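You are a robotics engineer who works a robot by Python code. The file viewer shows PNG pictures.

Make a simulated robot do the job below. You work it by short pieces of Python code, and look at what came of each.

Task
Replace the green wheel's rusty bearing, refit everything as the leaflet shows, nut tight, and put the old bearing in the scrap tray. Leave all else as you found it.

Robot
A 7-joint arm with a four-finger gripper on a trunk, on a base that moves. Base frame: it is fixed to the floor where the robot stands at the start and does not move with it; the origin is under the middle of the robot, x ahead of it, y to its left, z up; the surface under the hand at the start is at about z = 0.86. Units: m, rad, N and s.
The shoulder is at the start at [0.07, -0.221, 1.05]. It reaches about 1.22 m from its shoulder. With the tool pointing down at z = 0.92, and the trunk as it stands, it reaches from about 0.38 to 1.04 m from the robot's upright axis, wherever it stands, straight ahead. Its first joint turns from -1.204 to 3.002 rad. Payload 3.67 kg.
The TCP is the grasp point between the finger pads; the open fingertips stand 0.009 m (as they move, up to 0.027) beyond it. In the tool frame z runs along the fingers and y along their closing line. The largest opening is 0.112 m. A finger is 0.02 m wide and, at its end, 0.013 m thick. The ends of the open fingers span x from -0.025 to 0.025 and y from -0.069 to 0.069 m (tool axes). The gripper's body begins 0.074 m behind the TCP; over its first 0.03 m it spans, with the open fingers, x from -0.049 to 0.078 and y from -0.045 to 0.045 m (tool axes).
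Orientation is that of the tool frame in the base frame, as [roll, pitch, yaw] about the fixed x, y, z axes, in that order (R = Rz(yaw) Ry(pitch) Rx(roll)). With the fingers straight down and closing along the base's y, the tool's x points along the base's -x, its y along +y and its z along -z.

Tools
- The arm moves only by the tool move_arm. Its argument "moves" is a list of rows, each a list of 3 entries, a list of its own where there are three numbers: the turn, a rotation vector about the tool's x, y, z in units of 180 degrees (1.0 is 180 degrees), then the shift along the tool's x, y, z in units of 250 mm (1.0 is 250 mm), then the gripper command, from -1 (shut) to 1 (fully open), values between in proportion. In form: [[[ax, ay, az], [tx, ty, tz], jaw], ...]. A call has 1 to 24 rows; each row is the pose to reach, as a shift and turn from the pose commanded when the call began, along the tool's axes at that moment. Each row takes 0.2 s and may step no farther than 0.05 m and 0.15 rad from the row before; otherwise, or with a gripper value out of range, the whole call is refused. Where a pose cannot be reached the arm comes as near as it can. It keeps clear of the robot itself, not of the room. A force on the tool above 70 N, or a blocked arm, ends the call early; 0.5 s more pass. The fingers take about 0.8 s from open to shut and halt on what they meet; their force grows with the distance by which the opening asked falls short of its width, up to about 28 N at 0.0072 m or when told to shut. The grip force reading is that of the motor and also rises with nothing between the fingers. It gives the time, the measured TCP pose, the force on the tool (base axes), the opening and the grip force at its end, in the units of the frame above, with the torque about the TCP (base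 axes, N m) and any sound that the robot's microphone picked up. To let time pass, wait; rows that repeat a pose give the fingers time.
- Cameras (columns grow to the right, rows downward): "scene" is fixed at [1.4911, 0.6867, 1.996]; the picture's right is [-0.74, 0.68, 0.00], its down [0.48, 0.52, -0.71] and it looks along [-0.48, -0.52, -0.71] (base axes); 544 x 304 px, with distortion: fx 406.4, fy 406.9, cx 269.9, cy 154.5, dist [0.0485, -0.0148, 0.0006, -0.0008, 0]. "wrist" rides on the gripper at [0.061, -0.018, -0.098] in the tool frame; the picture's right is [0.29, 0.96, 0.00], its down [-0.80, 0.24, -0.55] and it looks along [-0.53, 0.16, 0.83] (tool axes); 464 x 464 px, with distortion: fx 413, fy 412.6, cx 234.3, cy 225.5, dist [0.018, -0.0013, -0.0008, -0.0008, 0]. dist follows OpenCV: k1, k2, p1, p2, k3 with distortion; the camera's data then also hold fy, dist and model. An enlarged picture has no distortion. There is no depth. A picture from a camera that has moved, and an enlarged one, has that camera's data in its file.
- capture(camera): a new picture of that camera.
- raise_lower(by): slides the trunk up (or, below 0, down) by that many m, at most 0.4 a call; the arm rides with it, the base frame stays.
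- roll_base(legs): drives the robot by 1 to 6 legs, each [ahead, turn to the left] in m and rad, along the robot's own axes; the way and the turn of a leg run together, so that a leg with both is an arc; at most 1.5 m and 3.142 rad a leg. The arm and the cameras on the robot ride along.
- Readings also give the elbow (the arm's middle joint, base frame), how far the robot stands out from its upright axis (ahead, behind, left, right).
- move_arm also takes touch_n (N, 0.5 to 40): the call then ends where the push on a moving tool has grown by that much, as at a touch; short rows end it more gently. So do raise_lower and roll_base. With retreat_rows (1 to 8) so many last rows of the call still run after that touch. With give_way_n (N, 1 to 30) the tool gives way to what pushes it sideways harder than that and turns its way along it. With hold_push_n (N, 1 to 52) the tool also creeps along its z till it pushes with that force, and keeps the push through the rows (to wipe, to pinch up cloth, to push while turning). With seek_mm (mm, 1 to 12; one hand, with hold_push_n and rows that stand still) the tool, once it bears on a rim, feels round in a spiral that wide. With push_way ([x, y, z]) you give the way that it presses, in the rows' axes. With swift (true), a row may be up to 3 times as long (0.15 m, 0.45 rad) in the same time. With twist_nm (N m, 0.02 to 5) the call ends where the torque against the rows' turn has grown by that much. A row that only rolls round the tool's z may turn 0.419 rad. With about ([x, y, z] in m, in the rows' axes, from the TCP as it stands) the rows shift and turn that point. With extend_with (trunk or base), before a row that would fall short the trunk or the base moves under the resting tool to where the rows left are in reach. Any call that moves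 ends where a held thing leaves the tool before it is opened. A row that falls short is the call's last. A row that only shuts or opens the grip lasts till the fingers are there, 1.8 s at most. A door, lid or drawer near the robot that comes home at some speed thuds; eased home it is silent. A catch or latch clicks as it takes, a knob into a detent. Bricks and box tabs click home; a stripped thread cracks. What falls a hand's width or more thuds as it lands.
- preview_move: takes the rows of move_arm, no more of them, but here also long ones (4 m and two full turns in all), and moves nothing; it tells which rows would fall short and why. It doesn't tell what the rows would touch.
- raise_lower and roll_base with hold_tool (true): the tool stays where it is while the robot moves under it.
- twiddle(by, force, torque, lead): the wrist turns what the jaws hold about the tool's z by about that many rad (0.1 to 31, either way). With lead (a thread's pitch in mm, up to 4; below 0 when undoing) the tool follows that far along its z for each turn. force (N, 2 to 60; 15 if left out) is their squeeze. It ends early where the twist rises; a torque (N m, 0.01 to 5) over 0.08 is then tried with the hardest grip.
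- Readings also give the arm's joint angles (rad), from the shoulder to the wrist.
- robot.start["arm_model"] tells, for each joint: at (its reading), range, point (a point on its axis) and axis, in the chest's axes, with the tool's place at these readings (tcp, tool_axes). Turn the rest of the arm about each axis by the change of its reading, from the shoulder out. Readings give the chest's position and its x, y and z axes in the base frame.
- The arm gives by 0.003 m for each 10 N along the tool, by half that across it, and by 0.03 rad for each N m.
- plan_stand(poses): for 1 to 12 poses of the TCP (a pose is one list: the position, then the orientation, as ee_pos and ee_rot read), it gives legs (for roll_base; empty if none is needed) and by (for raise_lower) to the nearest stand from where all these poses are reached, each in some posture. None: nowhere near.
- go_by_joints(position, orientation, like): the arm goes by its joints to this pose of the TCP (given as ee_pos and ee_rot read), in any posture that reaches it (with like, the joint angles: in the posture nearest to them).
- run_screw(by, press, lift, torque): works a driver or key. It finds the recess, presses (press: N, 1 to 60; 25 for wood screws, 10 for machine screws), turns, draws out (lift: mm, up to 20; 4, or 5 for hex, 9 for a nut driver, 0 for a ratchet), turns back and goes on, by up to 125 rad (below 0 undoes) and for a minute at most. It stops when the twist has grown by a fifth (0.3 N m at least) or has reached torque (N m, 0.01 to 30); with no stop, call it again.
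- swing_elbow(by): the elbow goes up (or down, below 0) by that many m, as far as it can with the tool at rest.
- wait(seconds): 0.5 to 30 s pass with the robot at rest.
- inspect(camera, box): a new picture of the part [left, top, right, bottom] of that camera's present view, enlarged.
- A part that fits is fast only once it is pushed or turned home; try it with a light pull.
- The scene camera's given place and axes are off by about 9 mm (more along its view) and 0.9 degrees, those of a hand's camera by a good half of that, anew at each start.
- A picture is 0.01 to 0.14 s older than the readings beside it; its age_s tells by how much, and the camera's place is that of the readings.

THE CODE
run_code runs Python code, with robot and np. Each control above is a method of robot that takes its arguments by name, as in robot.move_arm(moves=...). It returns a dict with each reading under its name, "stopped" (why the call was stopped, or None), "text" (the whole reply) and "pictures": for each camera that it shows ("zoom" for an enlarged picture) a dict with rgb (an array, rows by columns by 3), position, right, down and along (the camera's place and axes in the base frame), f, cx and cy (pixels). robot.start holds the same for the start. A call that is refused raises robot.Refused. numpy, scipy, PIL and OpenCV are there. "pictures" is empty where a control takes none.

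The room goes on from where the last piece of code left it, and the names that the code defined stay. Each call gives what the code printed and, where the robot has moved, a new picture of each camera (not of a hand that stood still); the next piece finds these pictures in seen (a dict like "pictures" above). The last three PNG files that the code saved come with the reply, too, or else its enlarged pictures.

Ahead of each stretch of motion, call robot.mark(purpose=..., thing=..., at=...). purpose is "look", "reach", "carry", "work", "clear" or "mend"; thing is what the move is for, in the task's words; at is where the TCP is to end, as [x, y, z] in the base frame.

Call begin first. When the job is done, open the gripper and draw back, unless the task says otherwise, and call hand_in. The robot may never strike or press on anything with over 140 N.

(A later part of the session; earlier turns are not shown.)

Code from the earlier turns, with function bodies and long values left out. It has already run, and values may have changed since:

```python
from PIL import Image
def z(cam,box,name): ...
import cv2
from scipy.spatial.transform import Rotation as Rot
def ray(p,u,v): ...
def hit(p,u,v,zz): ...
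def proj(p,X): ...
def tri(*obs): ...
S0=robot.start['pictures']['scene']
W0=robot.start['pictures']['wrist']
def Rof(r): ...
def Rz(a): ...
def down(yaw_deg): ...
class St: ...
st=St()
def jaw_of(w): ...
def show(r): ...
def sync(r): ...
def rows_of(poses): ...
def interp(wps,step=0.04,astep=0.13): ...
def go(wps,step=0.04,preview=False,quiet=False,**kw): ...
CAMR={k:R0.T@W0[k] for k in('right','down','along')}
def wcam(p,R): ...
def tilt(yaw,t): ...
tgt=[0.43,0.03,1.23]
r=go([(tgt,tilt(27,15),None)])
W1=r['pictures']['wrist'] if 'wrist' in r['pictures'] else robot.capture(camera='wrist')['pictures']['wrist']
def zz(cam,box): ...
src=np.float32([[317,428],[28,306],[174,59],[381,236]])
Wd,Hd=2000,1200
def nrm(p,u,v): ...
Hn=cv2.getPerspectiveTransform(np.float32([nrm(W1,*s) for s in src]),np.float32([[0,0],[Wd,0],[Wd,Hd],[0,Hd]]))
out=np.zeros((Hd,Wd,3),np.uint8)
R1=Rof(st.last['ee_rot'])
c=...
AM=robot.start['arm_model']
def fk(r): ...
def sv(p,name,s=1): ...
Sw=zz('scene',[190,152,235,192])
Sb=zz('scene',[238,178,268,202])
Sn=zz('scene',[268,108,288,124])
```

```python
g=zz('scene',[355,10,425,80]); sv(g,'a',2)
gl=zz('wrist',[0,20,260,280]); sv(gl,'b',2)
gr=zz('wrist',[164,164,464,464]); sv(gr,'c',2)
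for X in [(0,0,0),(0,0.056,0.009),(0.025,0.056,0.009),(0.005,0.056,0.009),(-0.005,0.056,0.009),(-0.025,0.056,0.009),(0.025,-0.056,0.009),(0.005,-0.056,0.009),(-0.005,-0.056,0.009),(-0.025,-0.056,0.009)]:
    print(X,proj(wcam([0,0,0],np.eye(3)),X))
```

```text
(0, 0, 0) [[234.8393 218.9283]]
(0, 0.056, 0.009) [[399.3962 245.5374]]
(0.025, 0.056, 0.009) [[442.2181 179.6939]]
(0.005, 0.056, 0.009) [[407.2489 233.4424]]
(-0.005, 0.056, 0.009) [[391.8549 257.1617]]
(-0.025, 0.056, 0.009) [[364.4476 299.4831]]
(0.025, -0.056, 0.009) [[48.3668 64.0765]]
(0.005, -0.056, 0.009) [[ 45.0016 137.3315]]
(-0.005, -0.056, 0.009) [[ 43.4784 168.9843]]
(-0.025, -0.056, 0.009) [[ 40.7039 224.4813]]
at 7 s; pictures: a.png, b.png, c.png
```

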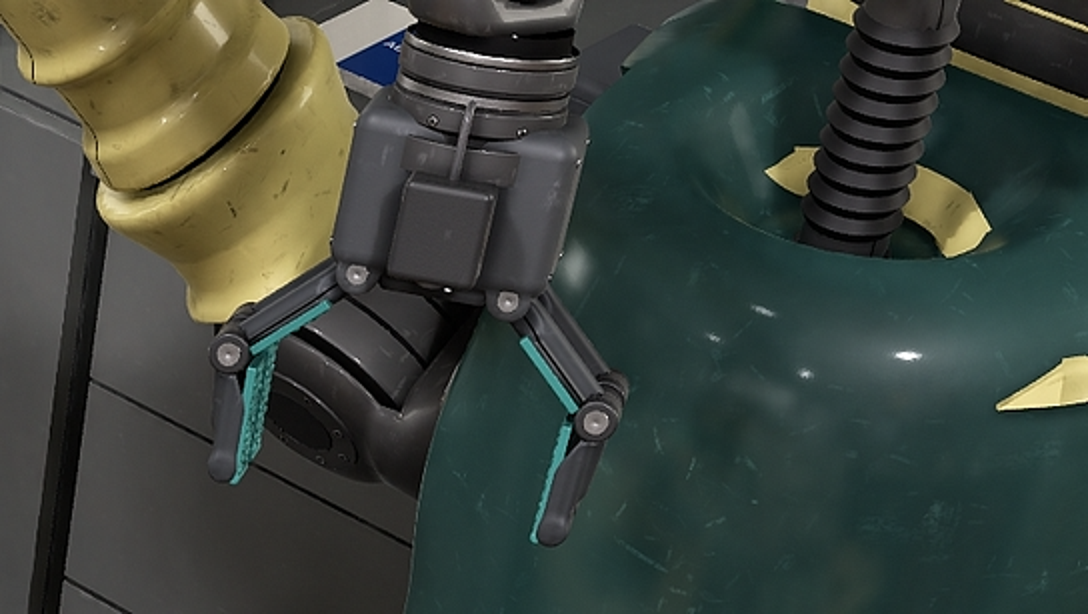

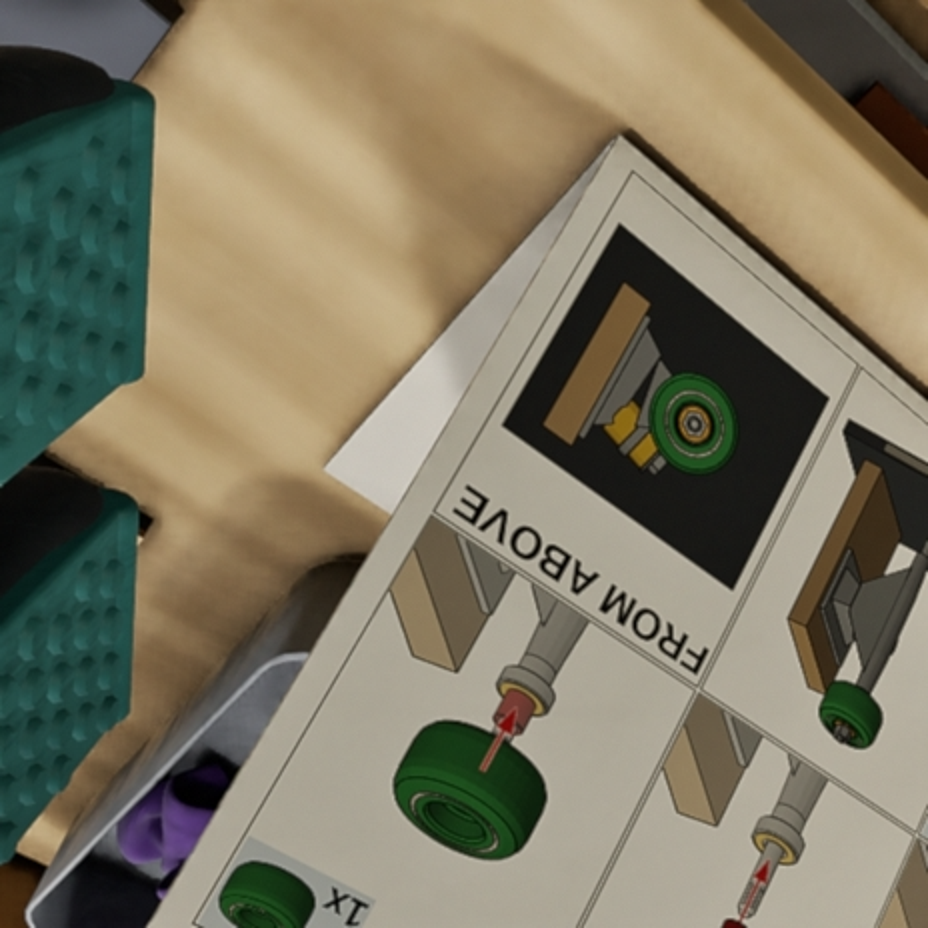

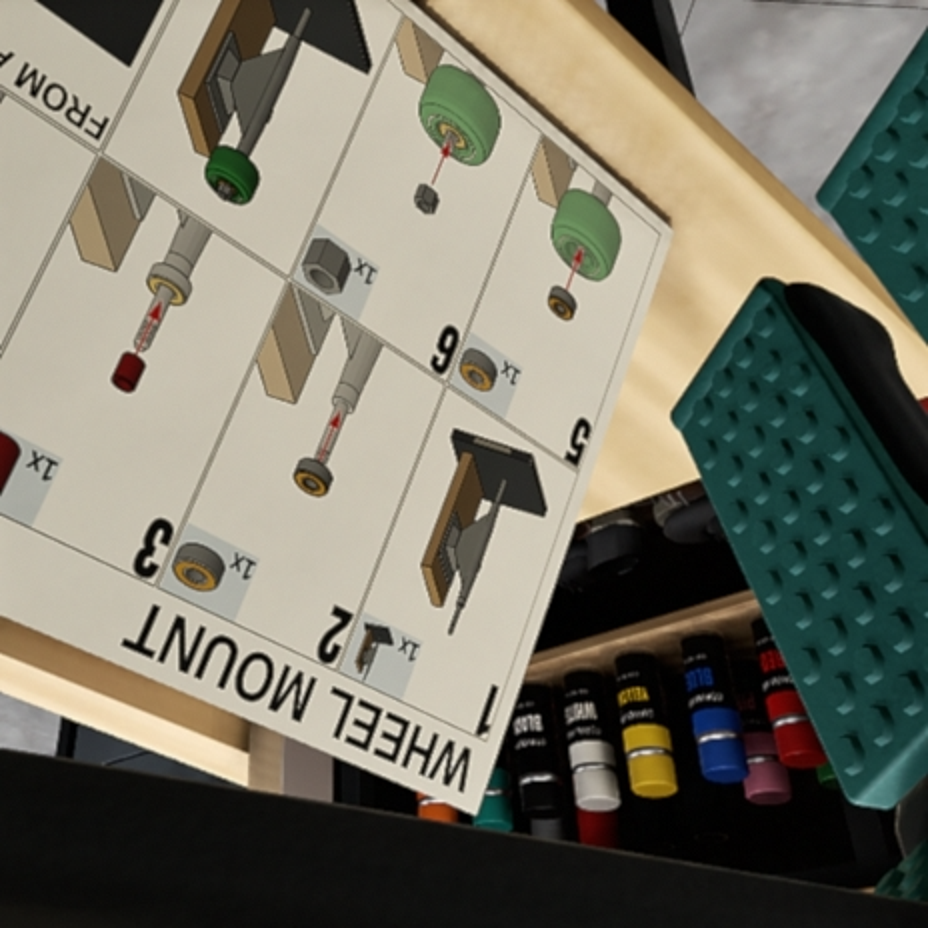

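```python
e1=tri((Sw,395/2,115/2),(W0,214,335));e2=tri((Sw,655/2,338/2),(W0,291,349));print(e1,e2)
CAMP=np.array([0.0605,-0.0185,-0.0984])
def campose(p):
    Mc=np.c_[p['right'],p['down'],p['along']]
    Mt=np.c_[CAMR['right'],CAMR['down'],CAMR['along']]
    R=Rot.from_matrix(Mc@np.linalg.inv(Mt)).as_matrix()
    return p['position']-R@CAMP,R
LOG=[]
def cap():
    p=robot.capture(camera='wrist')['pictures']['wrist']
    r=st.last; LOG.append((r,p))
    cp,cR=campose(p); f=fk(r)
    print('ee',np.array(r['ee_pos']),np.array(r['ee_rot']),'\ncam',cp,Rot.from_matrix(cR).as_euler('xyz'),'\nfk',f[0],f[1])
    return p
LOG+= [(robot.start,W0),(st.last,W1)]
st.p=np.array([0.4273,0.0295,1.2336])
robot.mark(purpose='reach',thing='T-wrench',at=[0.985,-0.16,0.97])
r=go([([0.69,-0.125,1.15],down(45),None)])
W2=cap()
```

```text
(array([ 0.9874, -0.2208,  0.9656]), [np.float64(0.004043299474146797), np.float64(0.004043299474146644)]) (array([ 0.9857, -0.123 ,  0.9658]), [np.float64(0.0026235001678389033), np.float64(0.0026235001678391115)])
{'time_s': 8.6, 'ee_pos': [0.6908, -0.125, 1.1472], 'ee_rot': [3.135, -0.004, -2.353], 'contact_force': [-0.4, 0.4, 0.7], 'moment': [-0.01, 0.0, -0.04], 'gripper_width': 0.1121, 'grip_force': 0.2, 'joint angles': [2.26, 0.658, 1.274, 1.728, -1.016, -1.639, 0.218], 'stopped': None}
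["joints allow a turn about the tool's z of: [3.84, -3.316]"]
cmd [ 0.69  -0.125  1.15 ]
ee [ 0.6908 -0.125   1.1472] [ 3.135 -0.004 -2.353] 
cam [ 0.6915 -0.1251  1.1463] [ 3.1367 -0.0029 -2.3506] 
fk [ 0.6907 -0.1242  1.1473] [ 3.1354 -0.0036 -2.353 ]
at 9 s; pictures: scene, wrist
```

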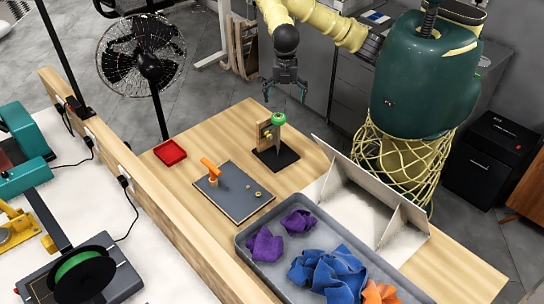

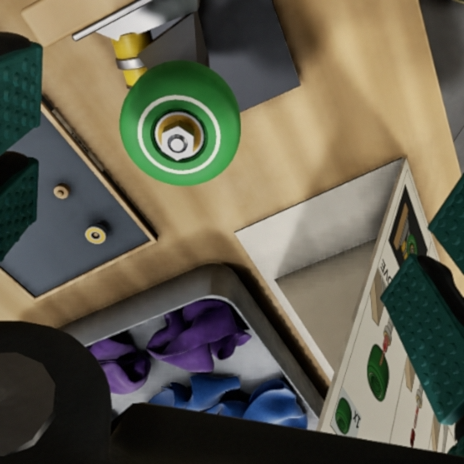

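```python
W2n=zz('wrist',[115,65,245,195]); sv(W2n,'a',2)
W2b=zz('wrist',[40,165,170,295]); sv(W2b,'b',2)
S2=zz('scene',[250,70,320,130]); sv(S2,'c',2)
S2full=robot.capture(camera='scene')['pictures']['scene']
```

```text
at 9 s; pictures: a.png, b.png, c.png
```

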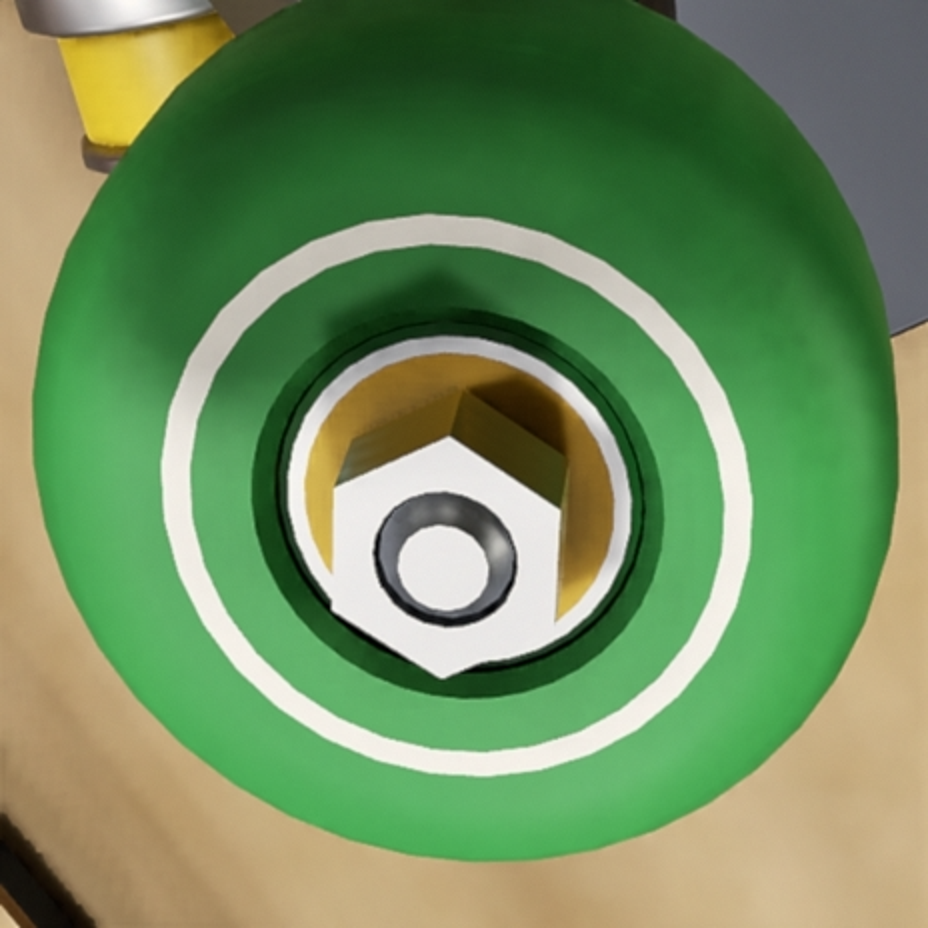

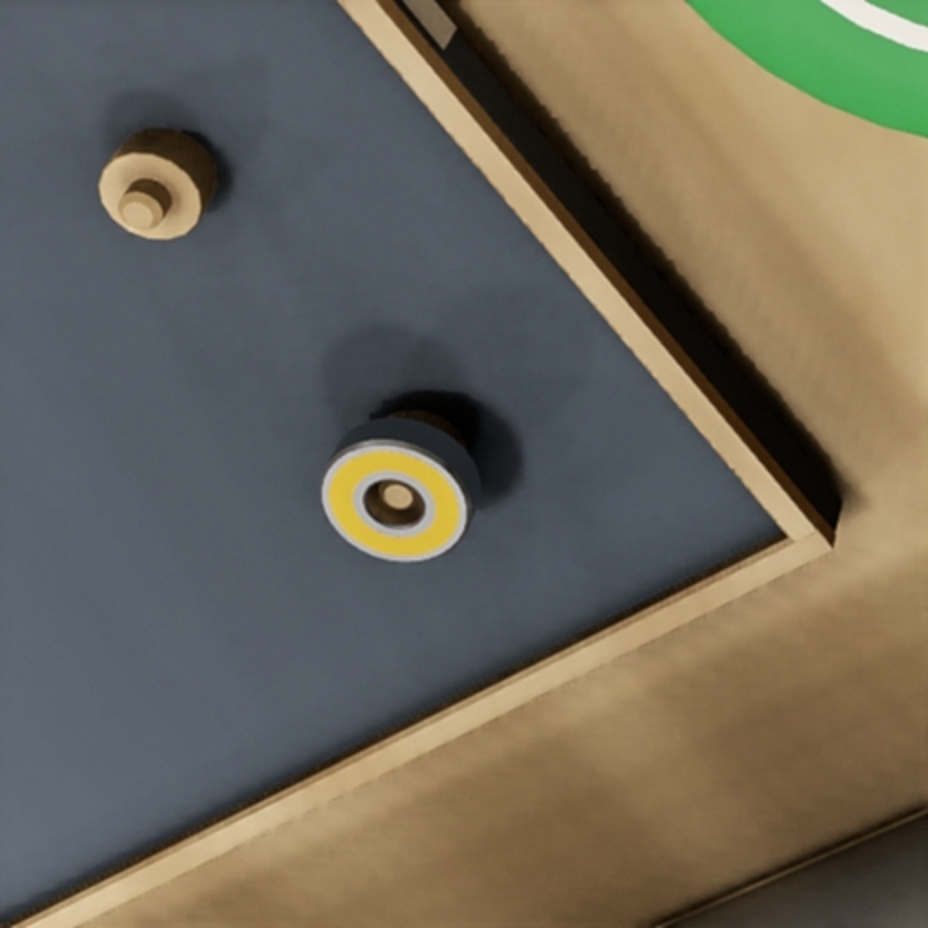

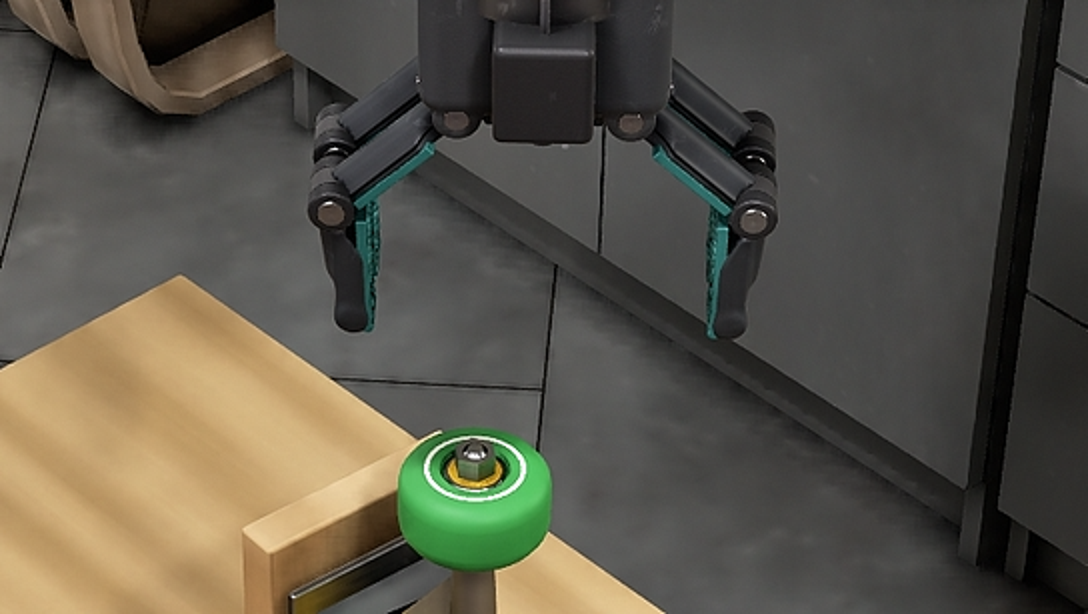

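```python
F1=zz('wrist',[0,25,120,145]); sv(F1,'a',2)
F2=zz('wrist',[0,130,120,250]); sv(F2,'b',2)
F3=zz('wrist',[344,195,464,315]); sv(F3,'c',2)
```

```text
at 9 s; pictures: a.png, b.png, c.png
```

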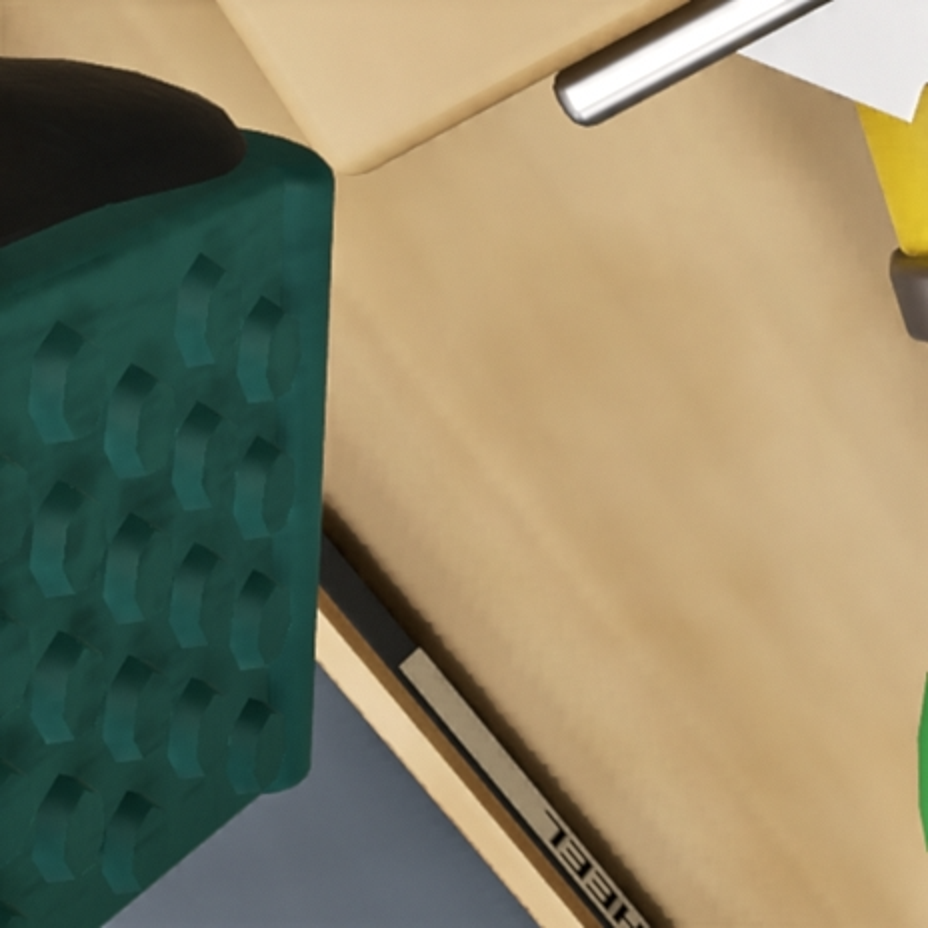

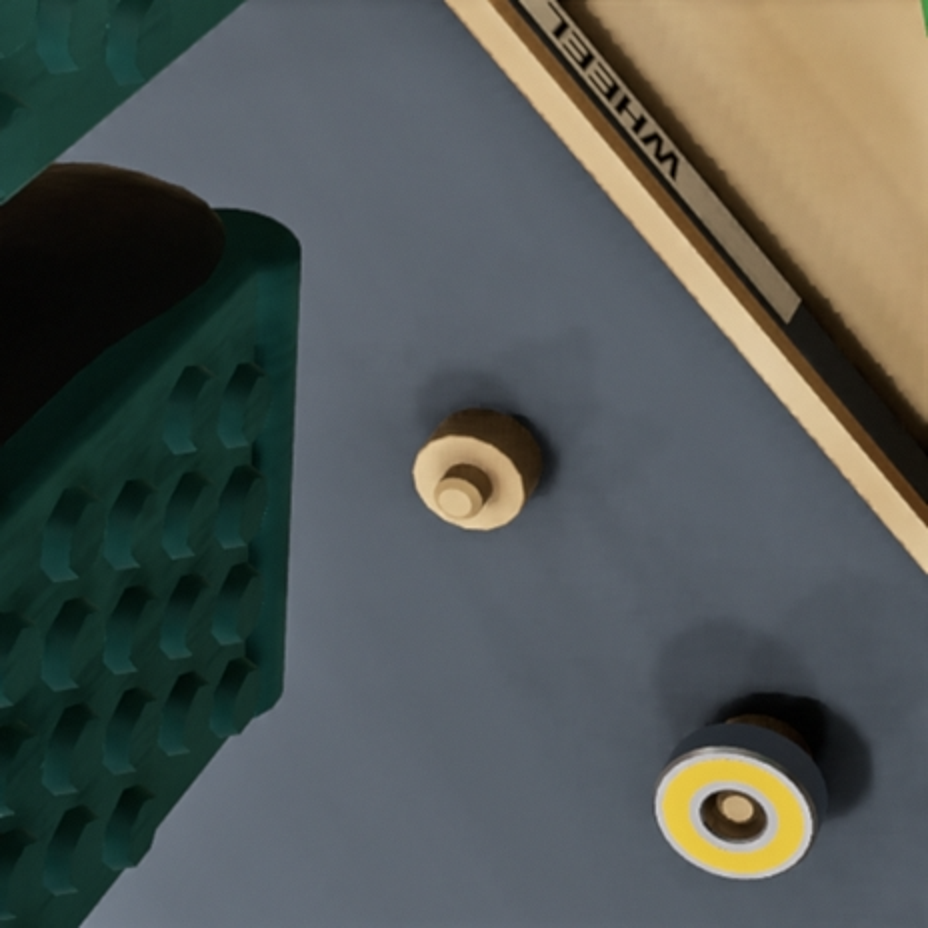

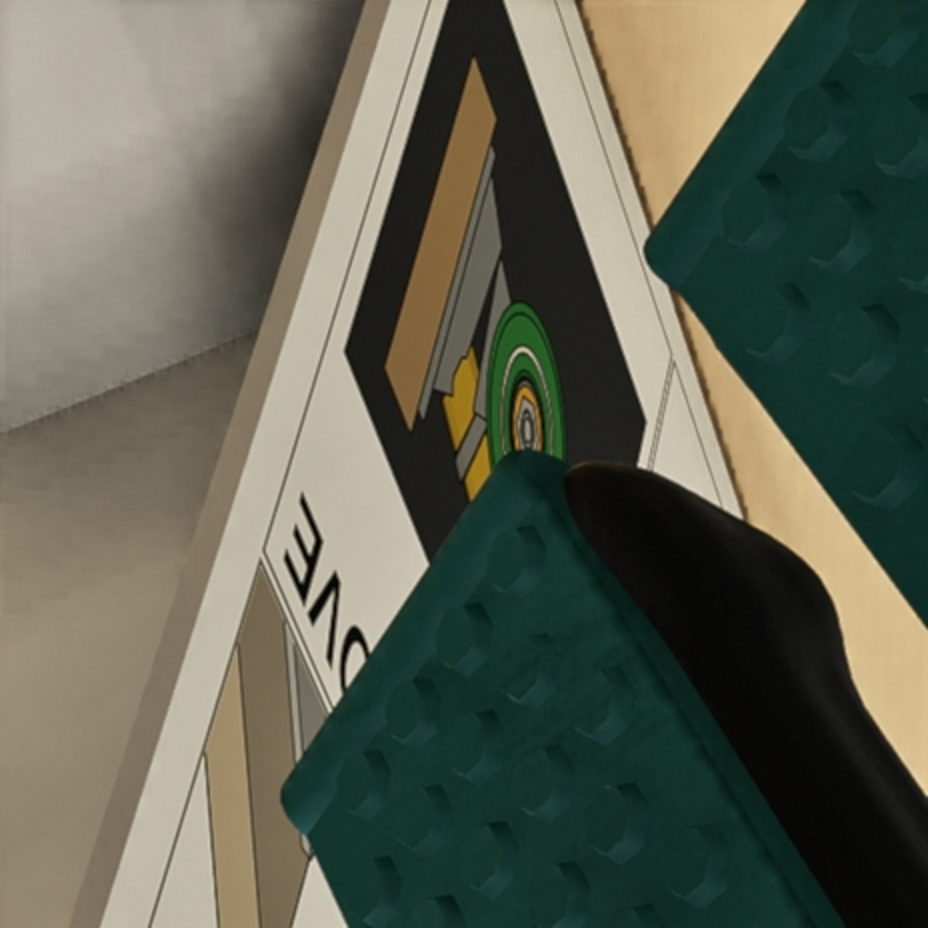

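```python
go([([0.85,-0.15,1.15],down(68),None),([0.985,-0.172,1.05],down(90),None),([0.985,-0.172,0.96],down(90),None)],preview=True)
r=go([([0.82,-0.147,1.145],down(63),None),([0.93,-0.164,1.105],down(81),None),([0.985,-0.172,1.045],down(90),jaw_of(0.09))])
W3=cap()
```

```text
13
every row is in reach
{'time_s': 11.1, 'ee_pos': [0.987, -0.1725, 1.0441], 'ee_rot': [3.135, 0.0, -1.567], 'contact_force': [-0.4, 0.0, 1.2], 'moment': [0.0, 0.0, 0.0], 'gripper_width': 0.0901, 'grip_force': 0.0, 'joint angles': [1.918, 0.33, 1.269, 0.831, -1.204, -1.663, -1.107], 'stopped': None}
["joints allow a turn about the tool's z of: [4.189, -1.92]"]
cmd [ 0.985 -0.172  1.045]
ee [ 0.987  -0.1725  1.0441] [ 3.135  0.    -1.567] 
cam [ 0.988  -0.1725  1.0448] [ 3.136   0.0022 -1.5677] 
fk [ 0.9878 -0.1728  1.0457] [ 3.1376  0.0004 -1.5672]
at 11 s; pictures: scene, wrist
```

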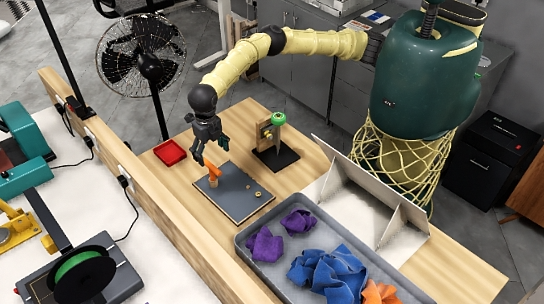

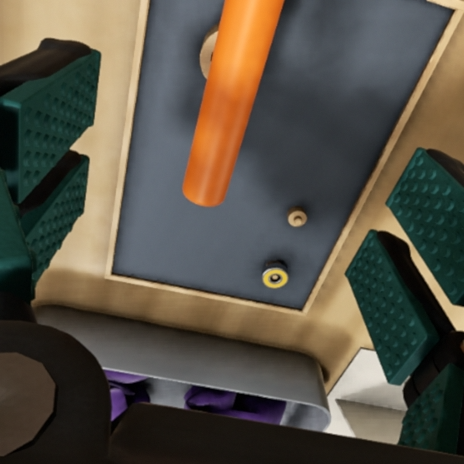

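```python
W3b=zz('wrist',[230,195,360,325]); sv(W3b,'a',2)
W3c=zz('wrist',[80,150,230,300]); sv(W3c,'b',2)
S3=zz('scene',[180,125,245,190]); sv(S3,'c',2)
W3f=zz('wrist',[0,0,464,464]); W3w=zz('wrist',[120,0,350,230])
W3l=zz('wrist',[0,30,200,230]); W3r=zz('wrist',[300,130,464,294])
```

```text
at 11 s; pictures: a.png, b.png, c.png
```

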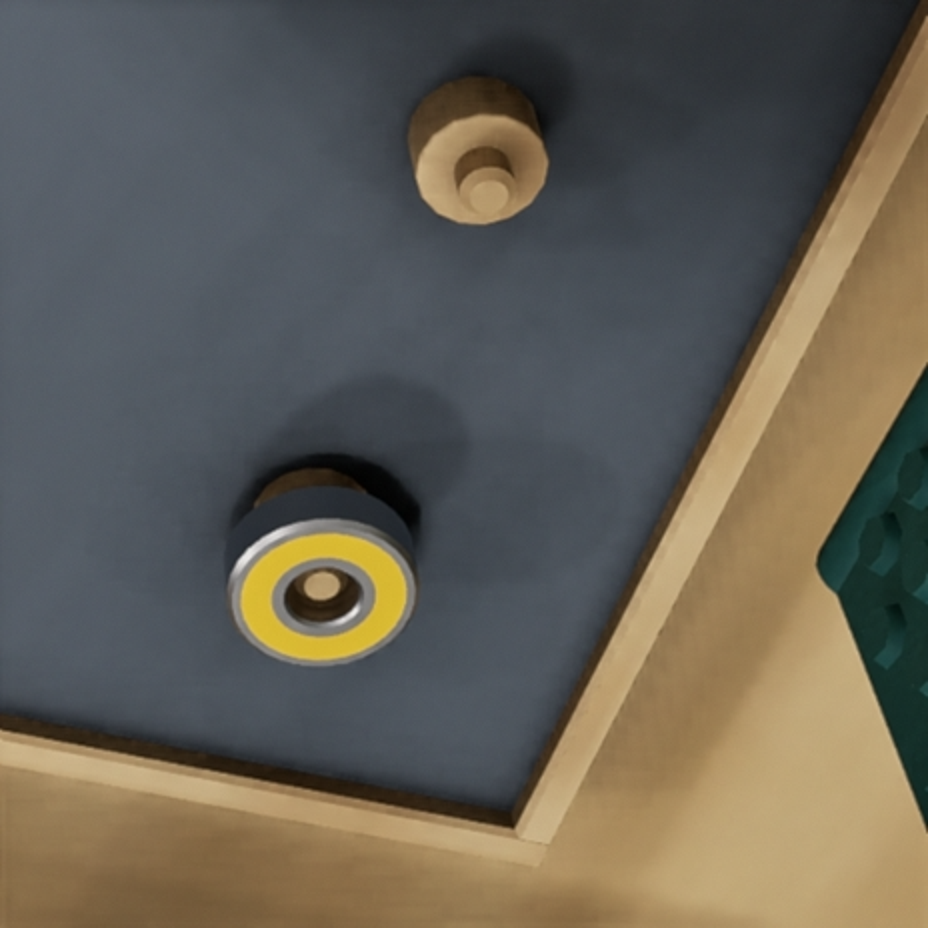

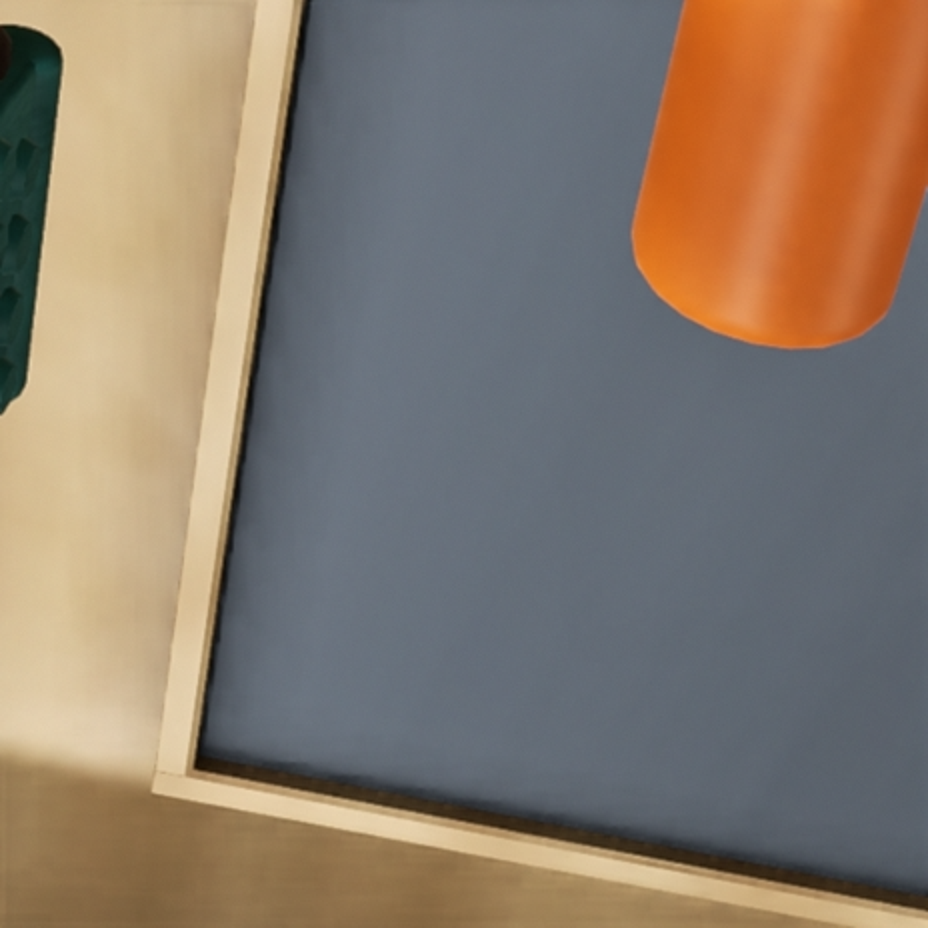

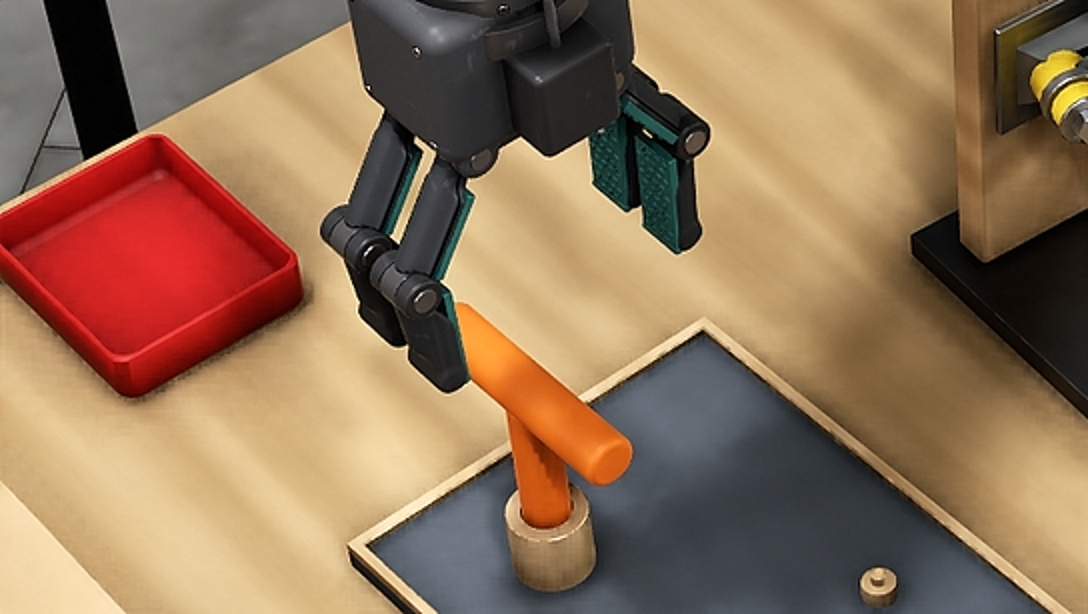

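```python
sv(W3l,'a',2);sv(W3r,'b',2);sv(W3w,'c',2)
```

```text
at 11 s; pictures: a.png, b.png, c.png
```

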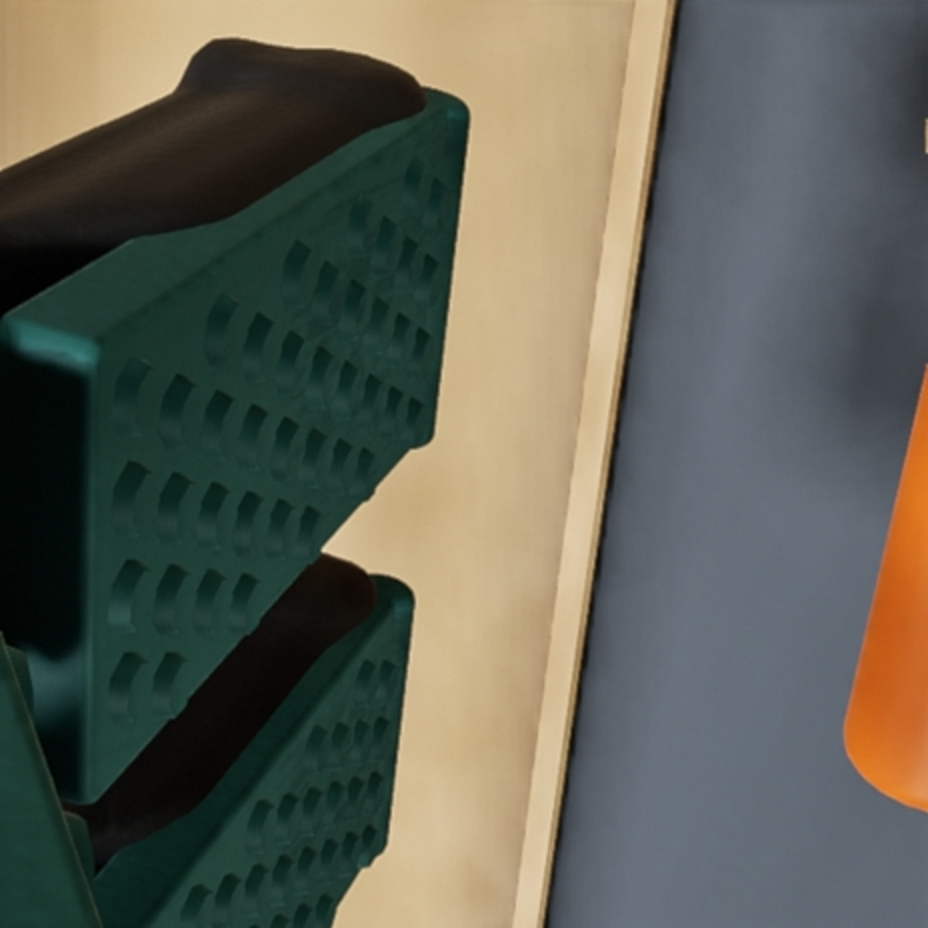

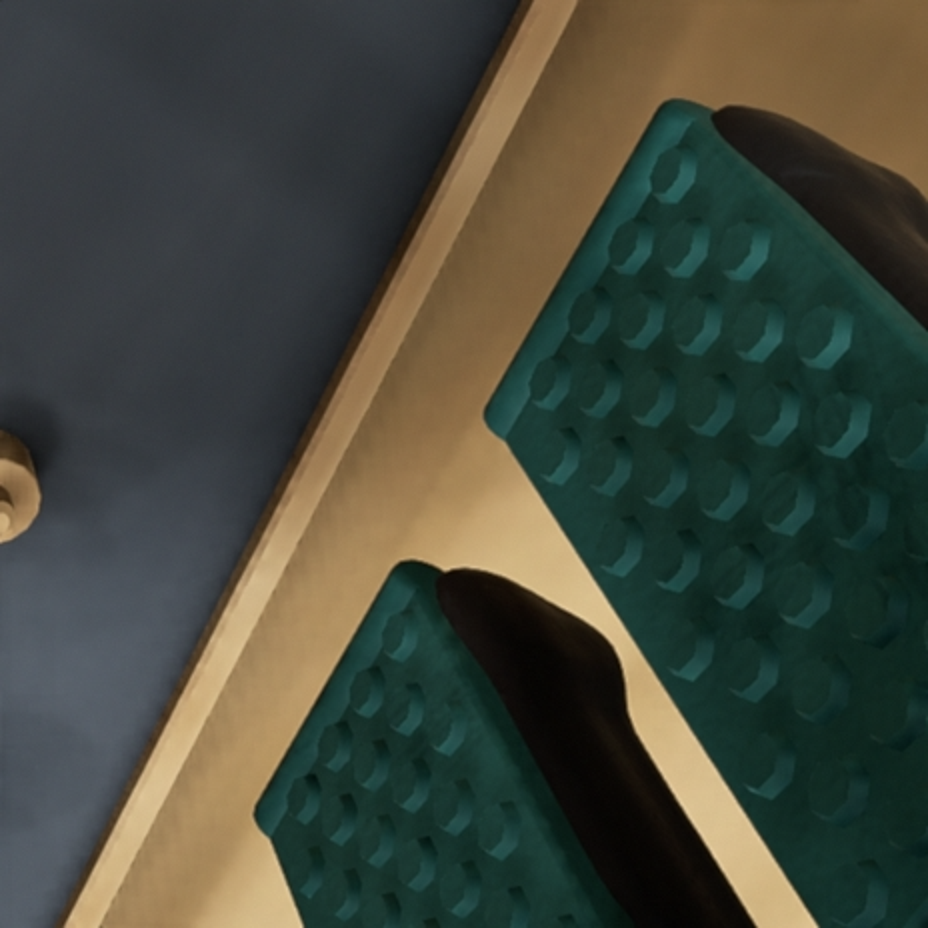

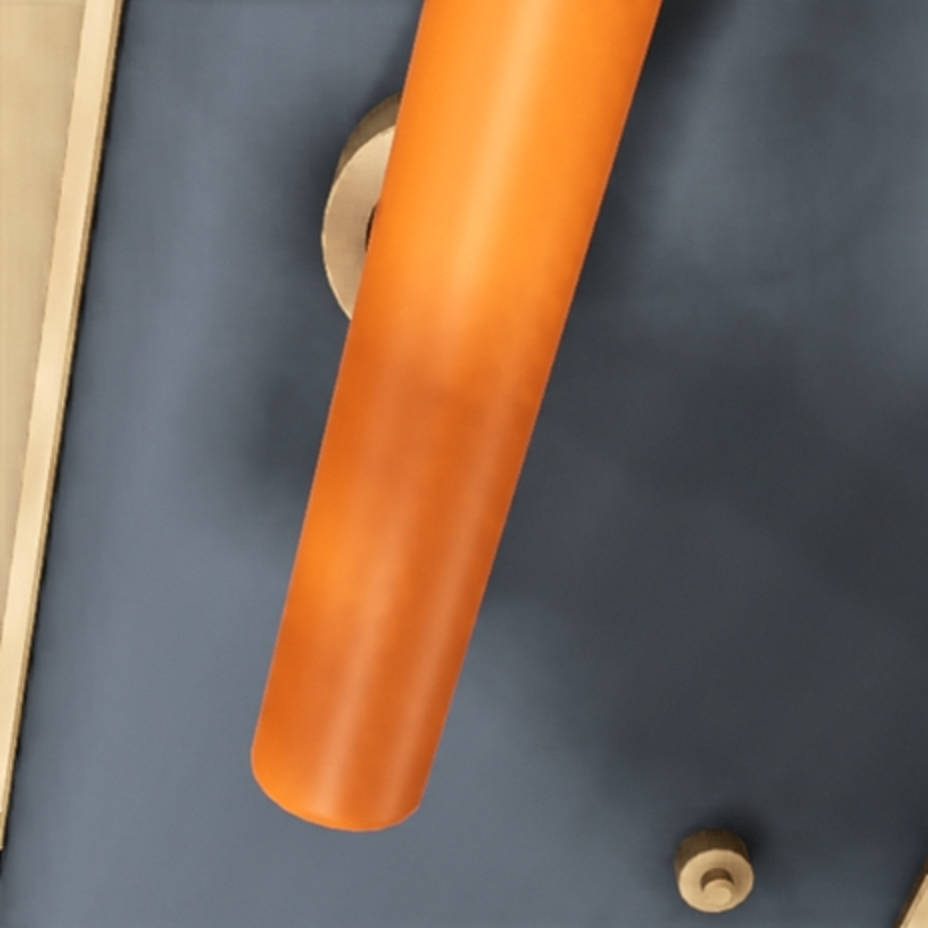

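```python
from scipy.optimize import least_squares
def ncoord(p,u,v):
    fx=p['f']; fy=p.get('fy',fx)
    if 'dist' in p:
        K=np.array([[fx,0,p['cx']],[0,fy,p['cy']],[0,0,1.]])
        return cv2.undistortPoints(np.array([[[u,v]]],float),K,np.array(p['dist'],float))[0,0]
    return np.array([(u-p['cx'])/fx,(v-p['cy'])/fy])
def orth(M): return Rot.from_matrix(M).as_matrix()
def nominal():
    global CAMP,MT
    ps=[];Rs=[]
    for r,p in LOG:
        R=Rof(r['ee_rot']); ps.append(R.T@(p['position']-np.array(r['ee_pos']))); Rs.append(R.T@np.c_[p['right'],p['down'],p['along']])
    CAMP=np.clip(np.mean(ps,0),np.array([0.061,-0.018,-0.098])-0.0004,np.array([0.061,-0.018,-0.098])+0.0004); MT=Rot.from_matrix(Rs).mean().as_matrix()
    for i,k in enumerate(('right','down','along')): CAMR[k]=MT[:,i]
def meas(i):
    r,p=LOG[i]; cp,cR=campose(p); fp,fe=fk(r)
    return (np.array(r['ee_pos'])+cp+fp)/3, Rot.from_matrix([Rof(r['ee_rot']),cR,Rof(fe)]).mean().as_matrix()
MS=orth(np.c_[S0['right'],S0['down'],S0['along']])
OBS=[];FOBS=[];SOBS=[]
def ob(name,stop,p,u,v,s=2,sig=None): OBS.append((name,stop,ncoord(p,u/s,v/s),sig or max(0.7/p['f'],0.0002 if stop=='S' else 0.0005)))
W0z=dict(f=800.3,cx=85.8,cy=126.3);Sz=dict(f=1566.,cx=406.1,cy=17.2)
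ob('nb','S',Sb,676,404);ob('nb',2,W2b,395,503);ob('nb',3,W3b,323,597);ob('nb',0,W0z,361.5,222,1)
ob('peg','S',Sb,416,194);ob('peg',2,W2b,137,213);ob('peg',3,W3b,489,196);ob('peg',0,W0z,286.5,203,1)
ob('peg2','S',Sb,677,412);ob('peg2',2,W2b,397,495);ob('peg2',3,W3b,322,585)
ob('mA',2,W2b,833,546);ob('mA',3,W3b,540,866);ob('mA','S',Sz,430,178,1)
ob('mB',3,W3c,151,794);ob('mB','S',Sz,282,290,1);ob('mB',0,W0z,334,348,1)
ob('mC','S',Sw,223,470);ob('mC',0,W0z,19,290,1);ob('mD','S',Sw,807,99);ob('mD',0,W0z,79,92,1)
ob('axle',2,W2n,442,568);ob('axle','S',Sn,553,238);ob('ring',2,W2n,456.5,500);ob('ring','S',Sn,553,299)
def fo(w,xi,sy,p,u,v): FOBS.append((w,xi,sy,ncoord(p,u/2,v/2)))
for xi,p,u,v in [(2,F1,335,165),(1,F1,308,790),(-1,F2,302,238),(-2,F2,282,705)]: fo(0.1121,xi,-1,p,u,v)
for xi,p,u,v in [(1,F3,640,255),(-1,F3,512,447),(-2,F3,276,803)]: fo(0.1121,xi,1,p,u,v)
for xi,(u,v) in zip((2,1,-1,-2),[(470,105),(432,443),(415,592),(385,852)]): fo(0.0901,xi,-1,W3l,u,v)
for xi,(u,v) in zip((2,1,-1,-2),[(667,95),(481,420),(400,558),(251,820)]): fo(0.0901,xi,1,W3r,u,v)
for i,w,sy,p,u,v in [(3,0.0901,1,S3,680,254),(3,0.0901,-1,S3,469,382),(2,0.1121,1,S2,708,339),(2,0.1121,-1,S2,374,332)]: SOBS.append((i,w,-2,sy,ncoord(p,u/2,v/2)))
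class Cal: pass
cal=Cal()
def rv(x): return Rot.from_rotvec(x).as_matrix()
def bundle(verbose=True):
    nominal()
    names=sorted({o[0] for o in OBS}); ws=sorted({f[0] for f in FOBS})
    stops=sorted({o[1] for o in OBS if o[1]!='S'}|{o[0] for o in SOBS}); M={i:meas(i) for i in stops}
    X0=[]
    for n in names:
        A=np.eye(3)*1e-6;b=A@np.array([0.8,-0.1,0.95])
        for o in OBS:
            if o[0]!=n: continue
            if o[1]=='S': c,R=S0['position'],MS
            else: p,R=M[o[1]]; c=p+R@CAMP; R=R@MT
            d=R@np.r_[o[2],1];d/=np.linalg.norm(d);Q=np.eye(3)-np.outer(d,d);A=A+Q;b=b+Q@c
        X0.append(np.linalg.solve(A,b))
    def unpack(x):
        c=Cal();c.wp=CAMP+x[0:3];c.wR=MT@rv(x[3:6]);c.sp=S0['position']+x[6:9];c.sR=MS@rv(x[9:12])
        c.x1,c.x2,c.dy,c.fw,c.fs=x[12:17];k=17
        c.tip=dict(zip(ws,x[k:k+len(ws)]));k+=len(ws)
        c.X={n:x[k+3*i:k+3*i+3] for i,n in enumerate(names)};k+=3*len(names)
        c.e=x[k:].reshape(-1,6)
        c.pose={s:(M[s][0]+c.e[i,:3],M[s][1]@rv(c.e[i,3:])) for i,s in enumerate(stops)}
        return c
    def fpt(c,w,xi,sy): return np.array([np.sign(xi)*(c.x1 if abs(xi)==1 else c.x2),sy*(w/2+c.dy),c.tip[w]])
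    def res(x):
        c=unpack(x);out=[]
        for n,s,uv,sig in OBS:
            if s=='S': q=c.sR.T@(c.X[n]-c.sp);f=1+c.fs
            else: p,R=c.pose[s]; q=c.wR.T@(R.T@(c.X[n]-p)-c.wp);f=1+c.fw
            out+=list((f*q[:2]/q[2]-uv)/sig)
        for w,xi,sy,uv in FOBS:
            q=c.wR.T@(fpt(c,w,xi,sy)-c.wp); out+=list(((1+c.fw)*q[:2]/q[2]-uv)/0.002)
        for s,w,xi,sy,uv in SOBS:
            p,R=c.pose[s]; q=c.sR.T@(p+R@fpt(c,w,xi,sy)-c.sp); out+=list(((1+c.fs)*q[:2]/q[2]-uv)/0.0006)
        out+=list(x[0:3]/0.004)+list(x[3:6]/0.008)+list(x[6:9]/0.01)+list(x[9:12]/0.015)+[(c.x1-0.005)/0.001,(c.x2-0.025)/0.0005,c.dy/0.001,c.fw/0.005,c.fs/0.005,(c.tip[0.1121]-0.009)/0.0007]
        out+=list((c.e/np.array([0.0005]*3+[0.0012]*3)).ravel())
        return np.array(out)
    x0=np.r_[np.zeros(12),0.005,0.025,0,0,0,[0.015]*len(ws),np.ravel(X0),np.zeros(6*len(stops))]
    s=least_squares(res,x0,x_scale=0.001,loss='soft_l1',f_scale=2)
    c=unpack(s.x);cal.__dict__.update(c.__dict__)
    sd=np.sqrt(np.diag(np.linalg.inv(s.jac.T@s.jac)))
    if verbose:
        print('cost',s.cost,len(s.fun)-len(x0),'\nwrist',s.x[:6],sd[:6],'\nscene',s.x[6:12],'\nfing',s.x[12:17],c.tip)
        k=17+len(ws)
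        for i,n in enumerate(names): print(n,c.X[n],sd[k+3*i:k+3*i+3])
        print('big',[(o[0],o[1],s.fun[2*i:2*i+2].round(1)) for i,o in enumerate(OBS) if np.abs(s.fun[2*i:2*i+2]).max()>2])
        print('fing res',s.fun[2*len(OBS):2*len(OBS)+2*len(FOBS)+2*len(SOBS)].round(1))
bundle()
```

```text
cost 12.811312966732952 60 
wrist [-0.0042 -0.0017  0.0034 -0.0046  0.0016  0.0066] [0.0005 0.0003 0.001  0.0023 0.0019 0.0012] 
scene [-0.002  -0.0007  0.0065 -0.0028 -0.0083 -0.0006] 
fing [ 0.005   0.0254  0.0008 -0.0008 -0.0011] {0.0901: np.float64(0.018100462824182477), 0.1121: np.float64(0.008933866612110517)}
axle [ 0.7179 -0.1298  1.0803] [0.0005 0.0004 0.001 ]
mA [0.8635 0.0179 0.8747] [0.0007 0.0007 0.0014]
mB [1.0438 0.0233 0.8743] [0.0008 0.0009 0.0014]
mC [ 1.0501 -0.2357  0.8761] [0.0009 0.0009 0.0016]
mD [ 0.8701 -0.2407  0.8748] [0.0008 0.0008 0.0016]
nb [ 0.9097 -0.0257  0.8857] [0.0007 0.0006 0.0013]
peg [ 0.9109 -0.0808  0.8834] [0.0006 0.0006 0.0013]
peg2 [ 0.9097 -0.0258  0.8838] [0.0007 0.0006 0.0013]
ring [ 0.7176 -0.1303  1.0711] [0.0005 0.0004 0.001 ]
big []
fing res [-0.4 -0.3  0.2 -0.3  0.   0.3  0.4 -0.1 -0.3  0.7 -0.5  0.7 -0.1 -0.5
 -0.2 -0.4 -0.2  0.6  0.  -0.4  0.3 -0.2  0.4  0.1 -0.1  0.1 -0.2  0.5
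  0.1 -1.  -1.1  0.1  0.8 -0.8  1.9 -0.1 -0.2  0.1]
at 11 s; pictures: none, as the robot has not moved
```

```python
def fix(p,stop):
    q=dict(p)
    if isinstance(stop,str) and stop=='S': c,R,f=cal.sp,cal.sR,cal.fs
    else:
        if isinstance(stop,str): P,Rt=np.zeros(3),np.eye(3)
        elif isinstance(stop,tuple): P,Rt=stop
        else:
            stop%=len(LOG); P,Rt=cal.pose[stop] if stop in cal.pose else meas(stop)
        c,R,f=P+Rt@cal.wp,Rt@cal.wR,cal.fw
    q.update(position=c,right=R[:,0],down=R[:,1],along=R[:,2],f=p['f']*(1+f))
    if 'fy' in p: q['fy']=p['fy']*(1+f)
    return q
def linedist(p,u,v,P,D):
    o,d=ray(p,u,v);n=np.cross(d,D);return abs((P-o)@n)/np.linalg.norm(n)
sw=fix(Sw,'S');w3=fix(W3w,3);w0=fix(W0z,0)
def resw(x):
    C=x[:3];R=rv(x[3:6]);rb,rs,Lh=x[6:9];D=R[:,1];Z=R[:,2];o=[]
    for p,pts,s in[(w3,[(422,0),(348,330),(258,720),(661,0),(540,400),(424,790)],2),(sw,[(440,94),(660,281),(380,161),(600,357)],2),(w0,[(60,324),(180,346),(60,359),(180,379)],1)]:
        o+=[linedist(p,u/s,v/s,C,D)-rb for u,v in pts]
    for p,pts,s in[(sw,[(486,270),(505,400),(581,350),(588,405)],2),(w0,[(103,285),(104,325),(130,285),(133,330)],1)]:
        o+=[linedist(p,u/s,v/s,C,Z)-rs for u,v in pts]
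    o+=list((proj(sw,C+D*Lh)[0]-np.array([657,337])/2)*0.0005)
    return np.array(o)*1000
s=least_squares(resw,[0.99,-0.175,0.968,0,0,0,0.01,0.009,0.05]);print(s.x,s.fun.round(2))
WR=s.x
print('holder top',hit(sw,548/2,415/2,0.90),hit(sw,548/2,415/2,0.895),tri((sw,548/2,415/2),(w0,115,272)))
w2=fix(W2n,2)
cs=[hit(w2,u/2,v/2,1.0792) for u,v in[(449,435),(560,508),(554,628),(442,679),(331,607),(335,487)]]
cm=np.mean(cs,0);print(cm)
for c in cs: print(np.linalg.norm(c-cm),np.degrees(np.arctan2(*(c-cm)[[1,0]])))
def dia(p,a,b,zv): return np.linalg.norm(hit(p,a[0]/2,a[1]/2,zv)-hit(p,b[0]/2,b[1]/2,zv))
print('bearing',dia(w2,(287,490),(633,510),1.070),'wheel',dia(w2,(33,420),(899,450),1.06),'hole',dia(w2,(374,553),(517,563),1.079),'tip',dia(w2,(397,565),(488,570),1.080))
for zv in(1.068,1.070,1.072): print(zv,hit(w2,464/2,390/2,zv)-cs[0],hit(w2,460/2,502/2,zv))
w3b=fix(W3b,3)
print('nb',dia(w3b,(227,597),(417,590),0.8852),'peg',dia(w3b,(459,190),(517,192),0.883),dia(w3b,(469,196),(509,196),0.883),'base',dia(w3b,(415,170),(549,165),0.879))
for zv in (0.877,0.878,0.879,0.88): print(hit(w3b,482/2,169/2,zv))
for zv in (0.868,0.87,0.872): print(hit(w3b,473/2,131/2,zv))
```

```text
[ 0.9935 -0.1776  0.9672 -0.0025 -0.0021  0.026   0.0104  0.0094  0.0491] [ 0.32  0.18  0.26 -0.17 -0.3  -0.25  0.25  0.19 -0.41  0.57  0.13 -0.19
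 -0.09 -0.5  -0.25  0.17  0.18 -0.06 -0.13  0.16  0.08 -0.16 -0.49  0.57]
holder top [ 0.9932 -0.179   0.9   ] [ 0.9909 -0.183   0.895 ] (array([ 0.9921, -0.1796,  0.8983]), [np.float64(0.0008062507054645503), np.float64(0.0008062507054646824)])
[ 0.7178 -0.1298  1.0792]
0.007556040675820776 -124.25430078974817
0.00754787090890534 175.94245440985182
0.007532243401082337 115.98927555098908
0.007698401278628942 55.86558864579388
0.00759239840398941 -5.089954622634859
0.0074772592630100556 -64.65869450671454
bearing 0.02108336976999151 wheel 0.05515895761250223 hole 0.008351262686691365 tip 0.0052920039293297095
1.068 [ 0.0009  0.001  -0.0112] [ 0.7185 -0.1292  1.068 ]
1.07 [ 0.0004  0.0005 -0.0092] [ 0.7179 -0.1297  1.07  ]
1.072 [-0.0002 -0.     -0.0072] [ 0.7173 -0.1303  1.072 ]
nb 0.021647504217263202 peg 0.0061030407820969225 0.004194090519680413 base 0.014132222459417533
[ 0.9105 -0.0801  0.877 ]
[ 0.9109 -0.0807  0.878 ]
[ 0.9113 -0.0812  0.879 ]
[ 0.9117 -0.0818  0.88  ]
[ 0.91   -0.0793  0.868 ]
[ 0.9107 -0.0804  0.87  ]
[ 0.9114 -0.0815  0.872 ]
at 11 s; pictures: none, as the robot has not moved
```

```python
def resync(i=-1):
    i%=len(LOG); st.p,st.R=cal.pose[i] if i in cal.pose else meas(i)
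    print('pose',st.p,Rot.from_matrix(st.R).as_euler('xyz'))
resync()
WP=np.array([0.9935,-0.178,0.969])
robot.mark(purpose='reach',thing='T-wrench',at=WP.tolist())
r=go([(WP+[0,0,0.04],down(91.5),jaw_of(0.06)),(WP,down(91.5),jaw_of(0.04),0.02),(WP,None,-1)])
W4=cap()
S4=zz('scene',[185,140,240,195]); sv(S4,'a',2)
```

```text
pose [ 0.9874 -0.1728  1.0444] [ 3.1361 -0.0003 -1.5672]
{'time_s': 12.6, 'ee_pos': [0.9927, -0.1768, 0.9677], 'ee_rot': [-3.141, 0.0, -1.552], 'contact_force': [-0.5, -1.1, -0.1], 'moment': [-0.03, -0.04, 0.01], 'gripper_width': 0.0199, 'grip_force': 27.0, 'joint angles': [1.845, 0.36, 1.267, 0.888, -1.244, -1.576, -1.1], 'stopped': None}
["joints allow a turn about the tool's z of: [4.189, -1.92]"]
cmd [ 0.9935 -0.178   0.969 ]
ee [ 0.9927 -0.1768  0.9677] [-3.141  0.    -1.552] 
cam [ 0.9948 -0.1775  0.9682] [-3.1409  0.001  -1.5518] 
fk [ 0.9942 -0.1766  0.9686] [-3.1399  0.001  -1.5518]
at 13 s; pictures: scene, wrist, a.png
```

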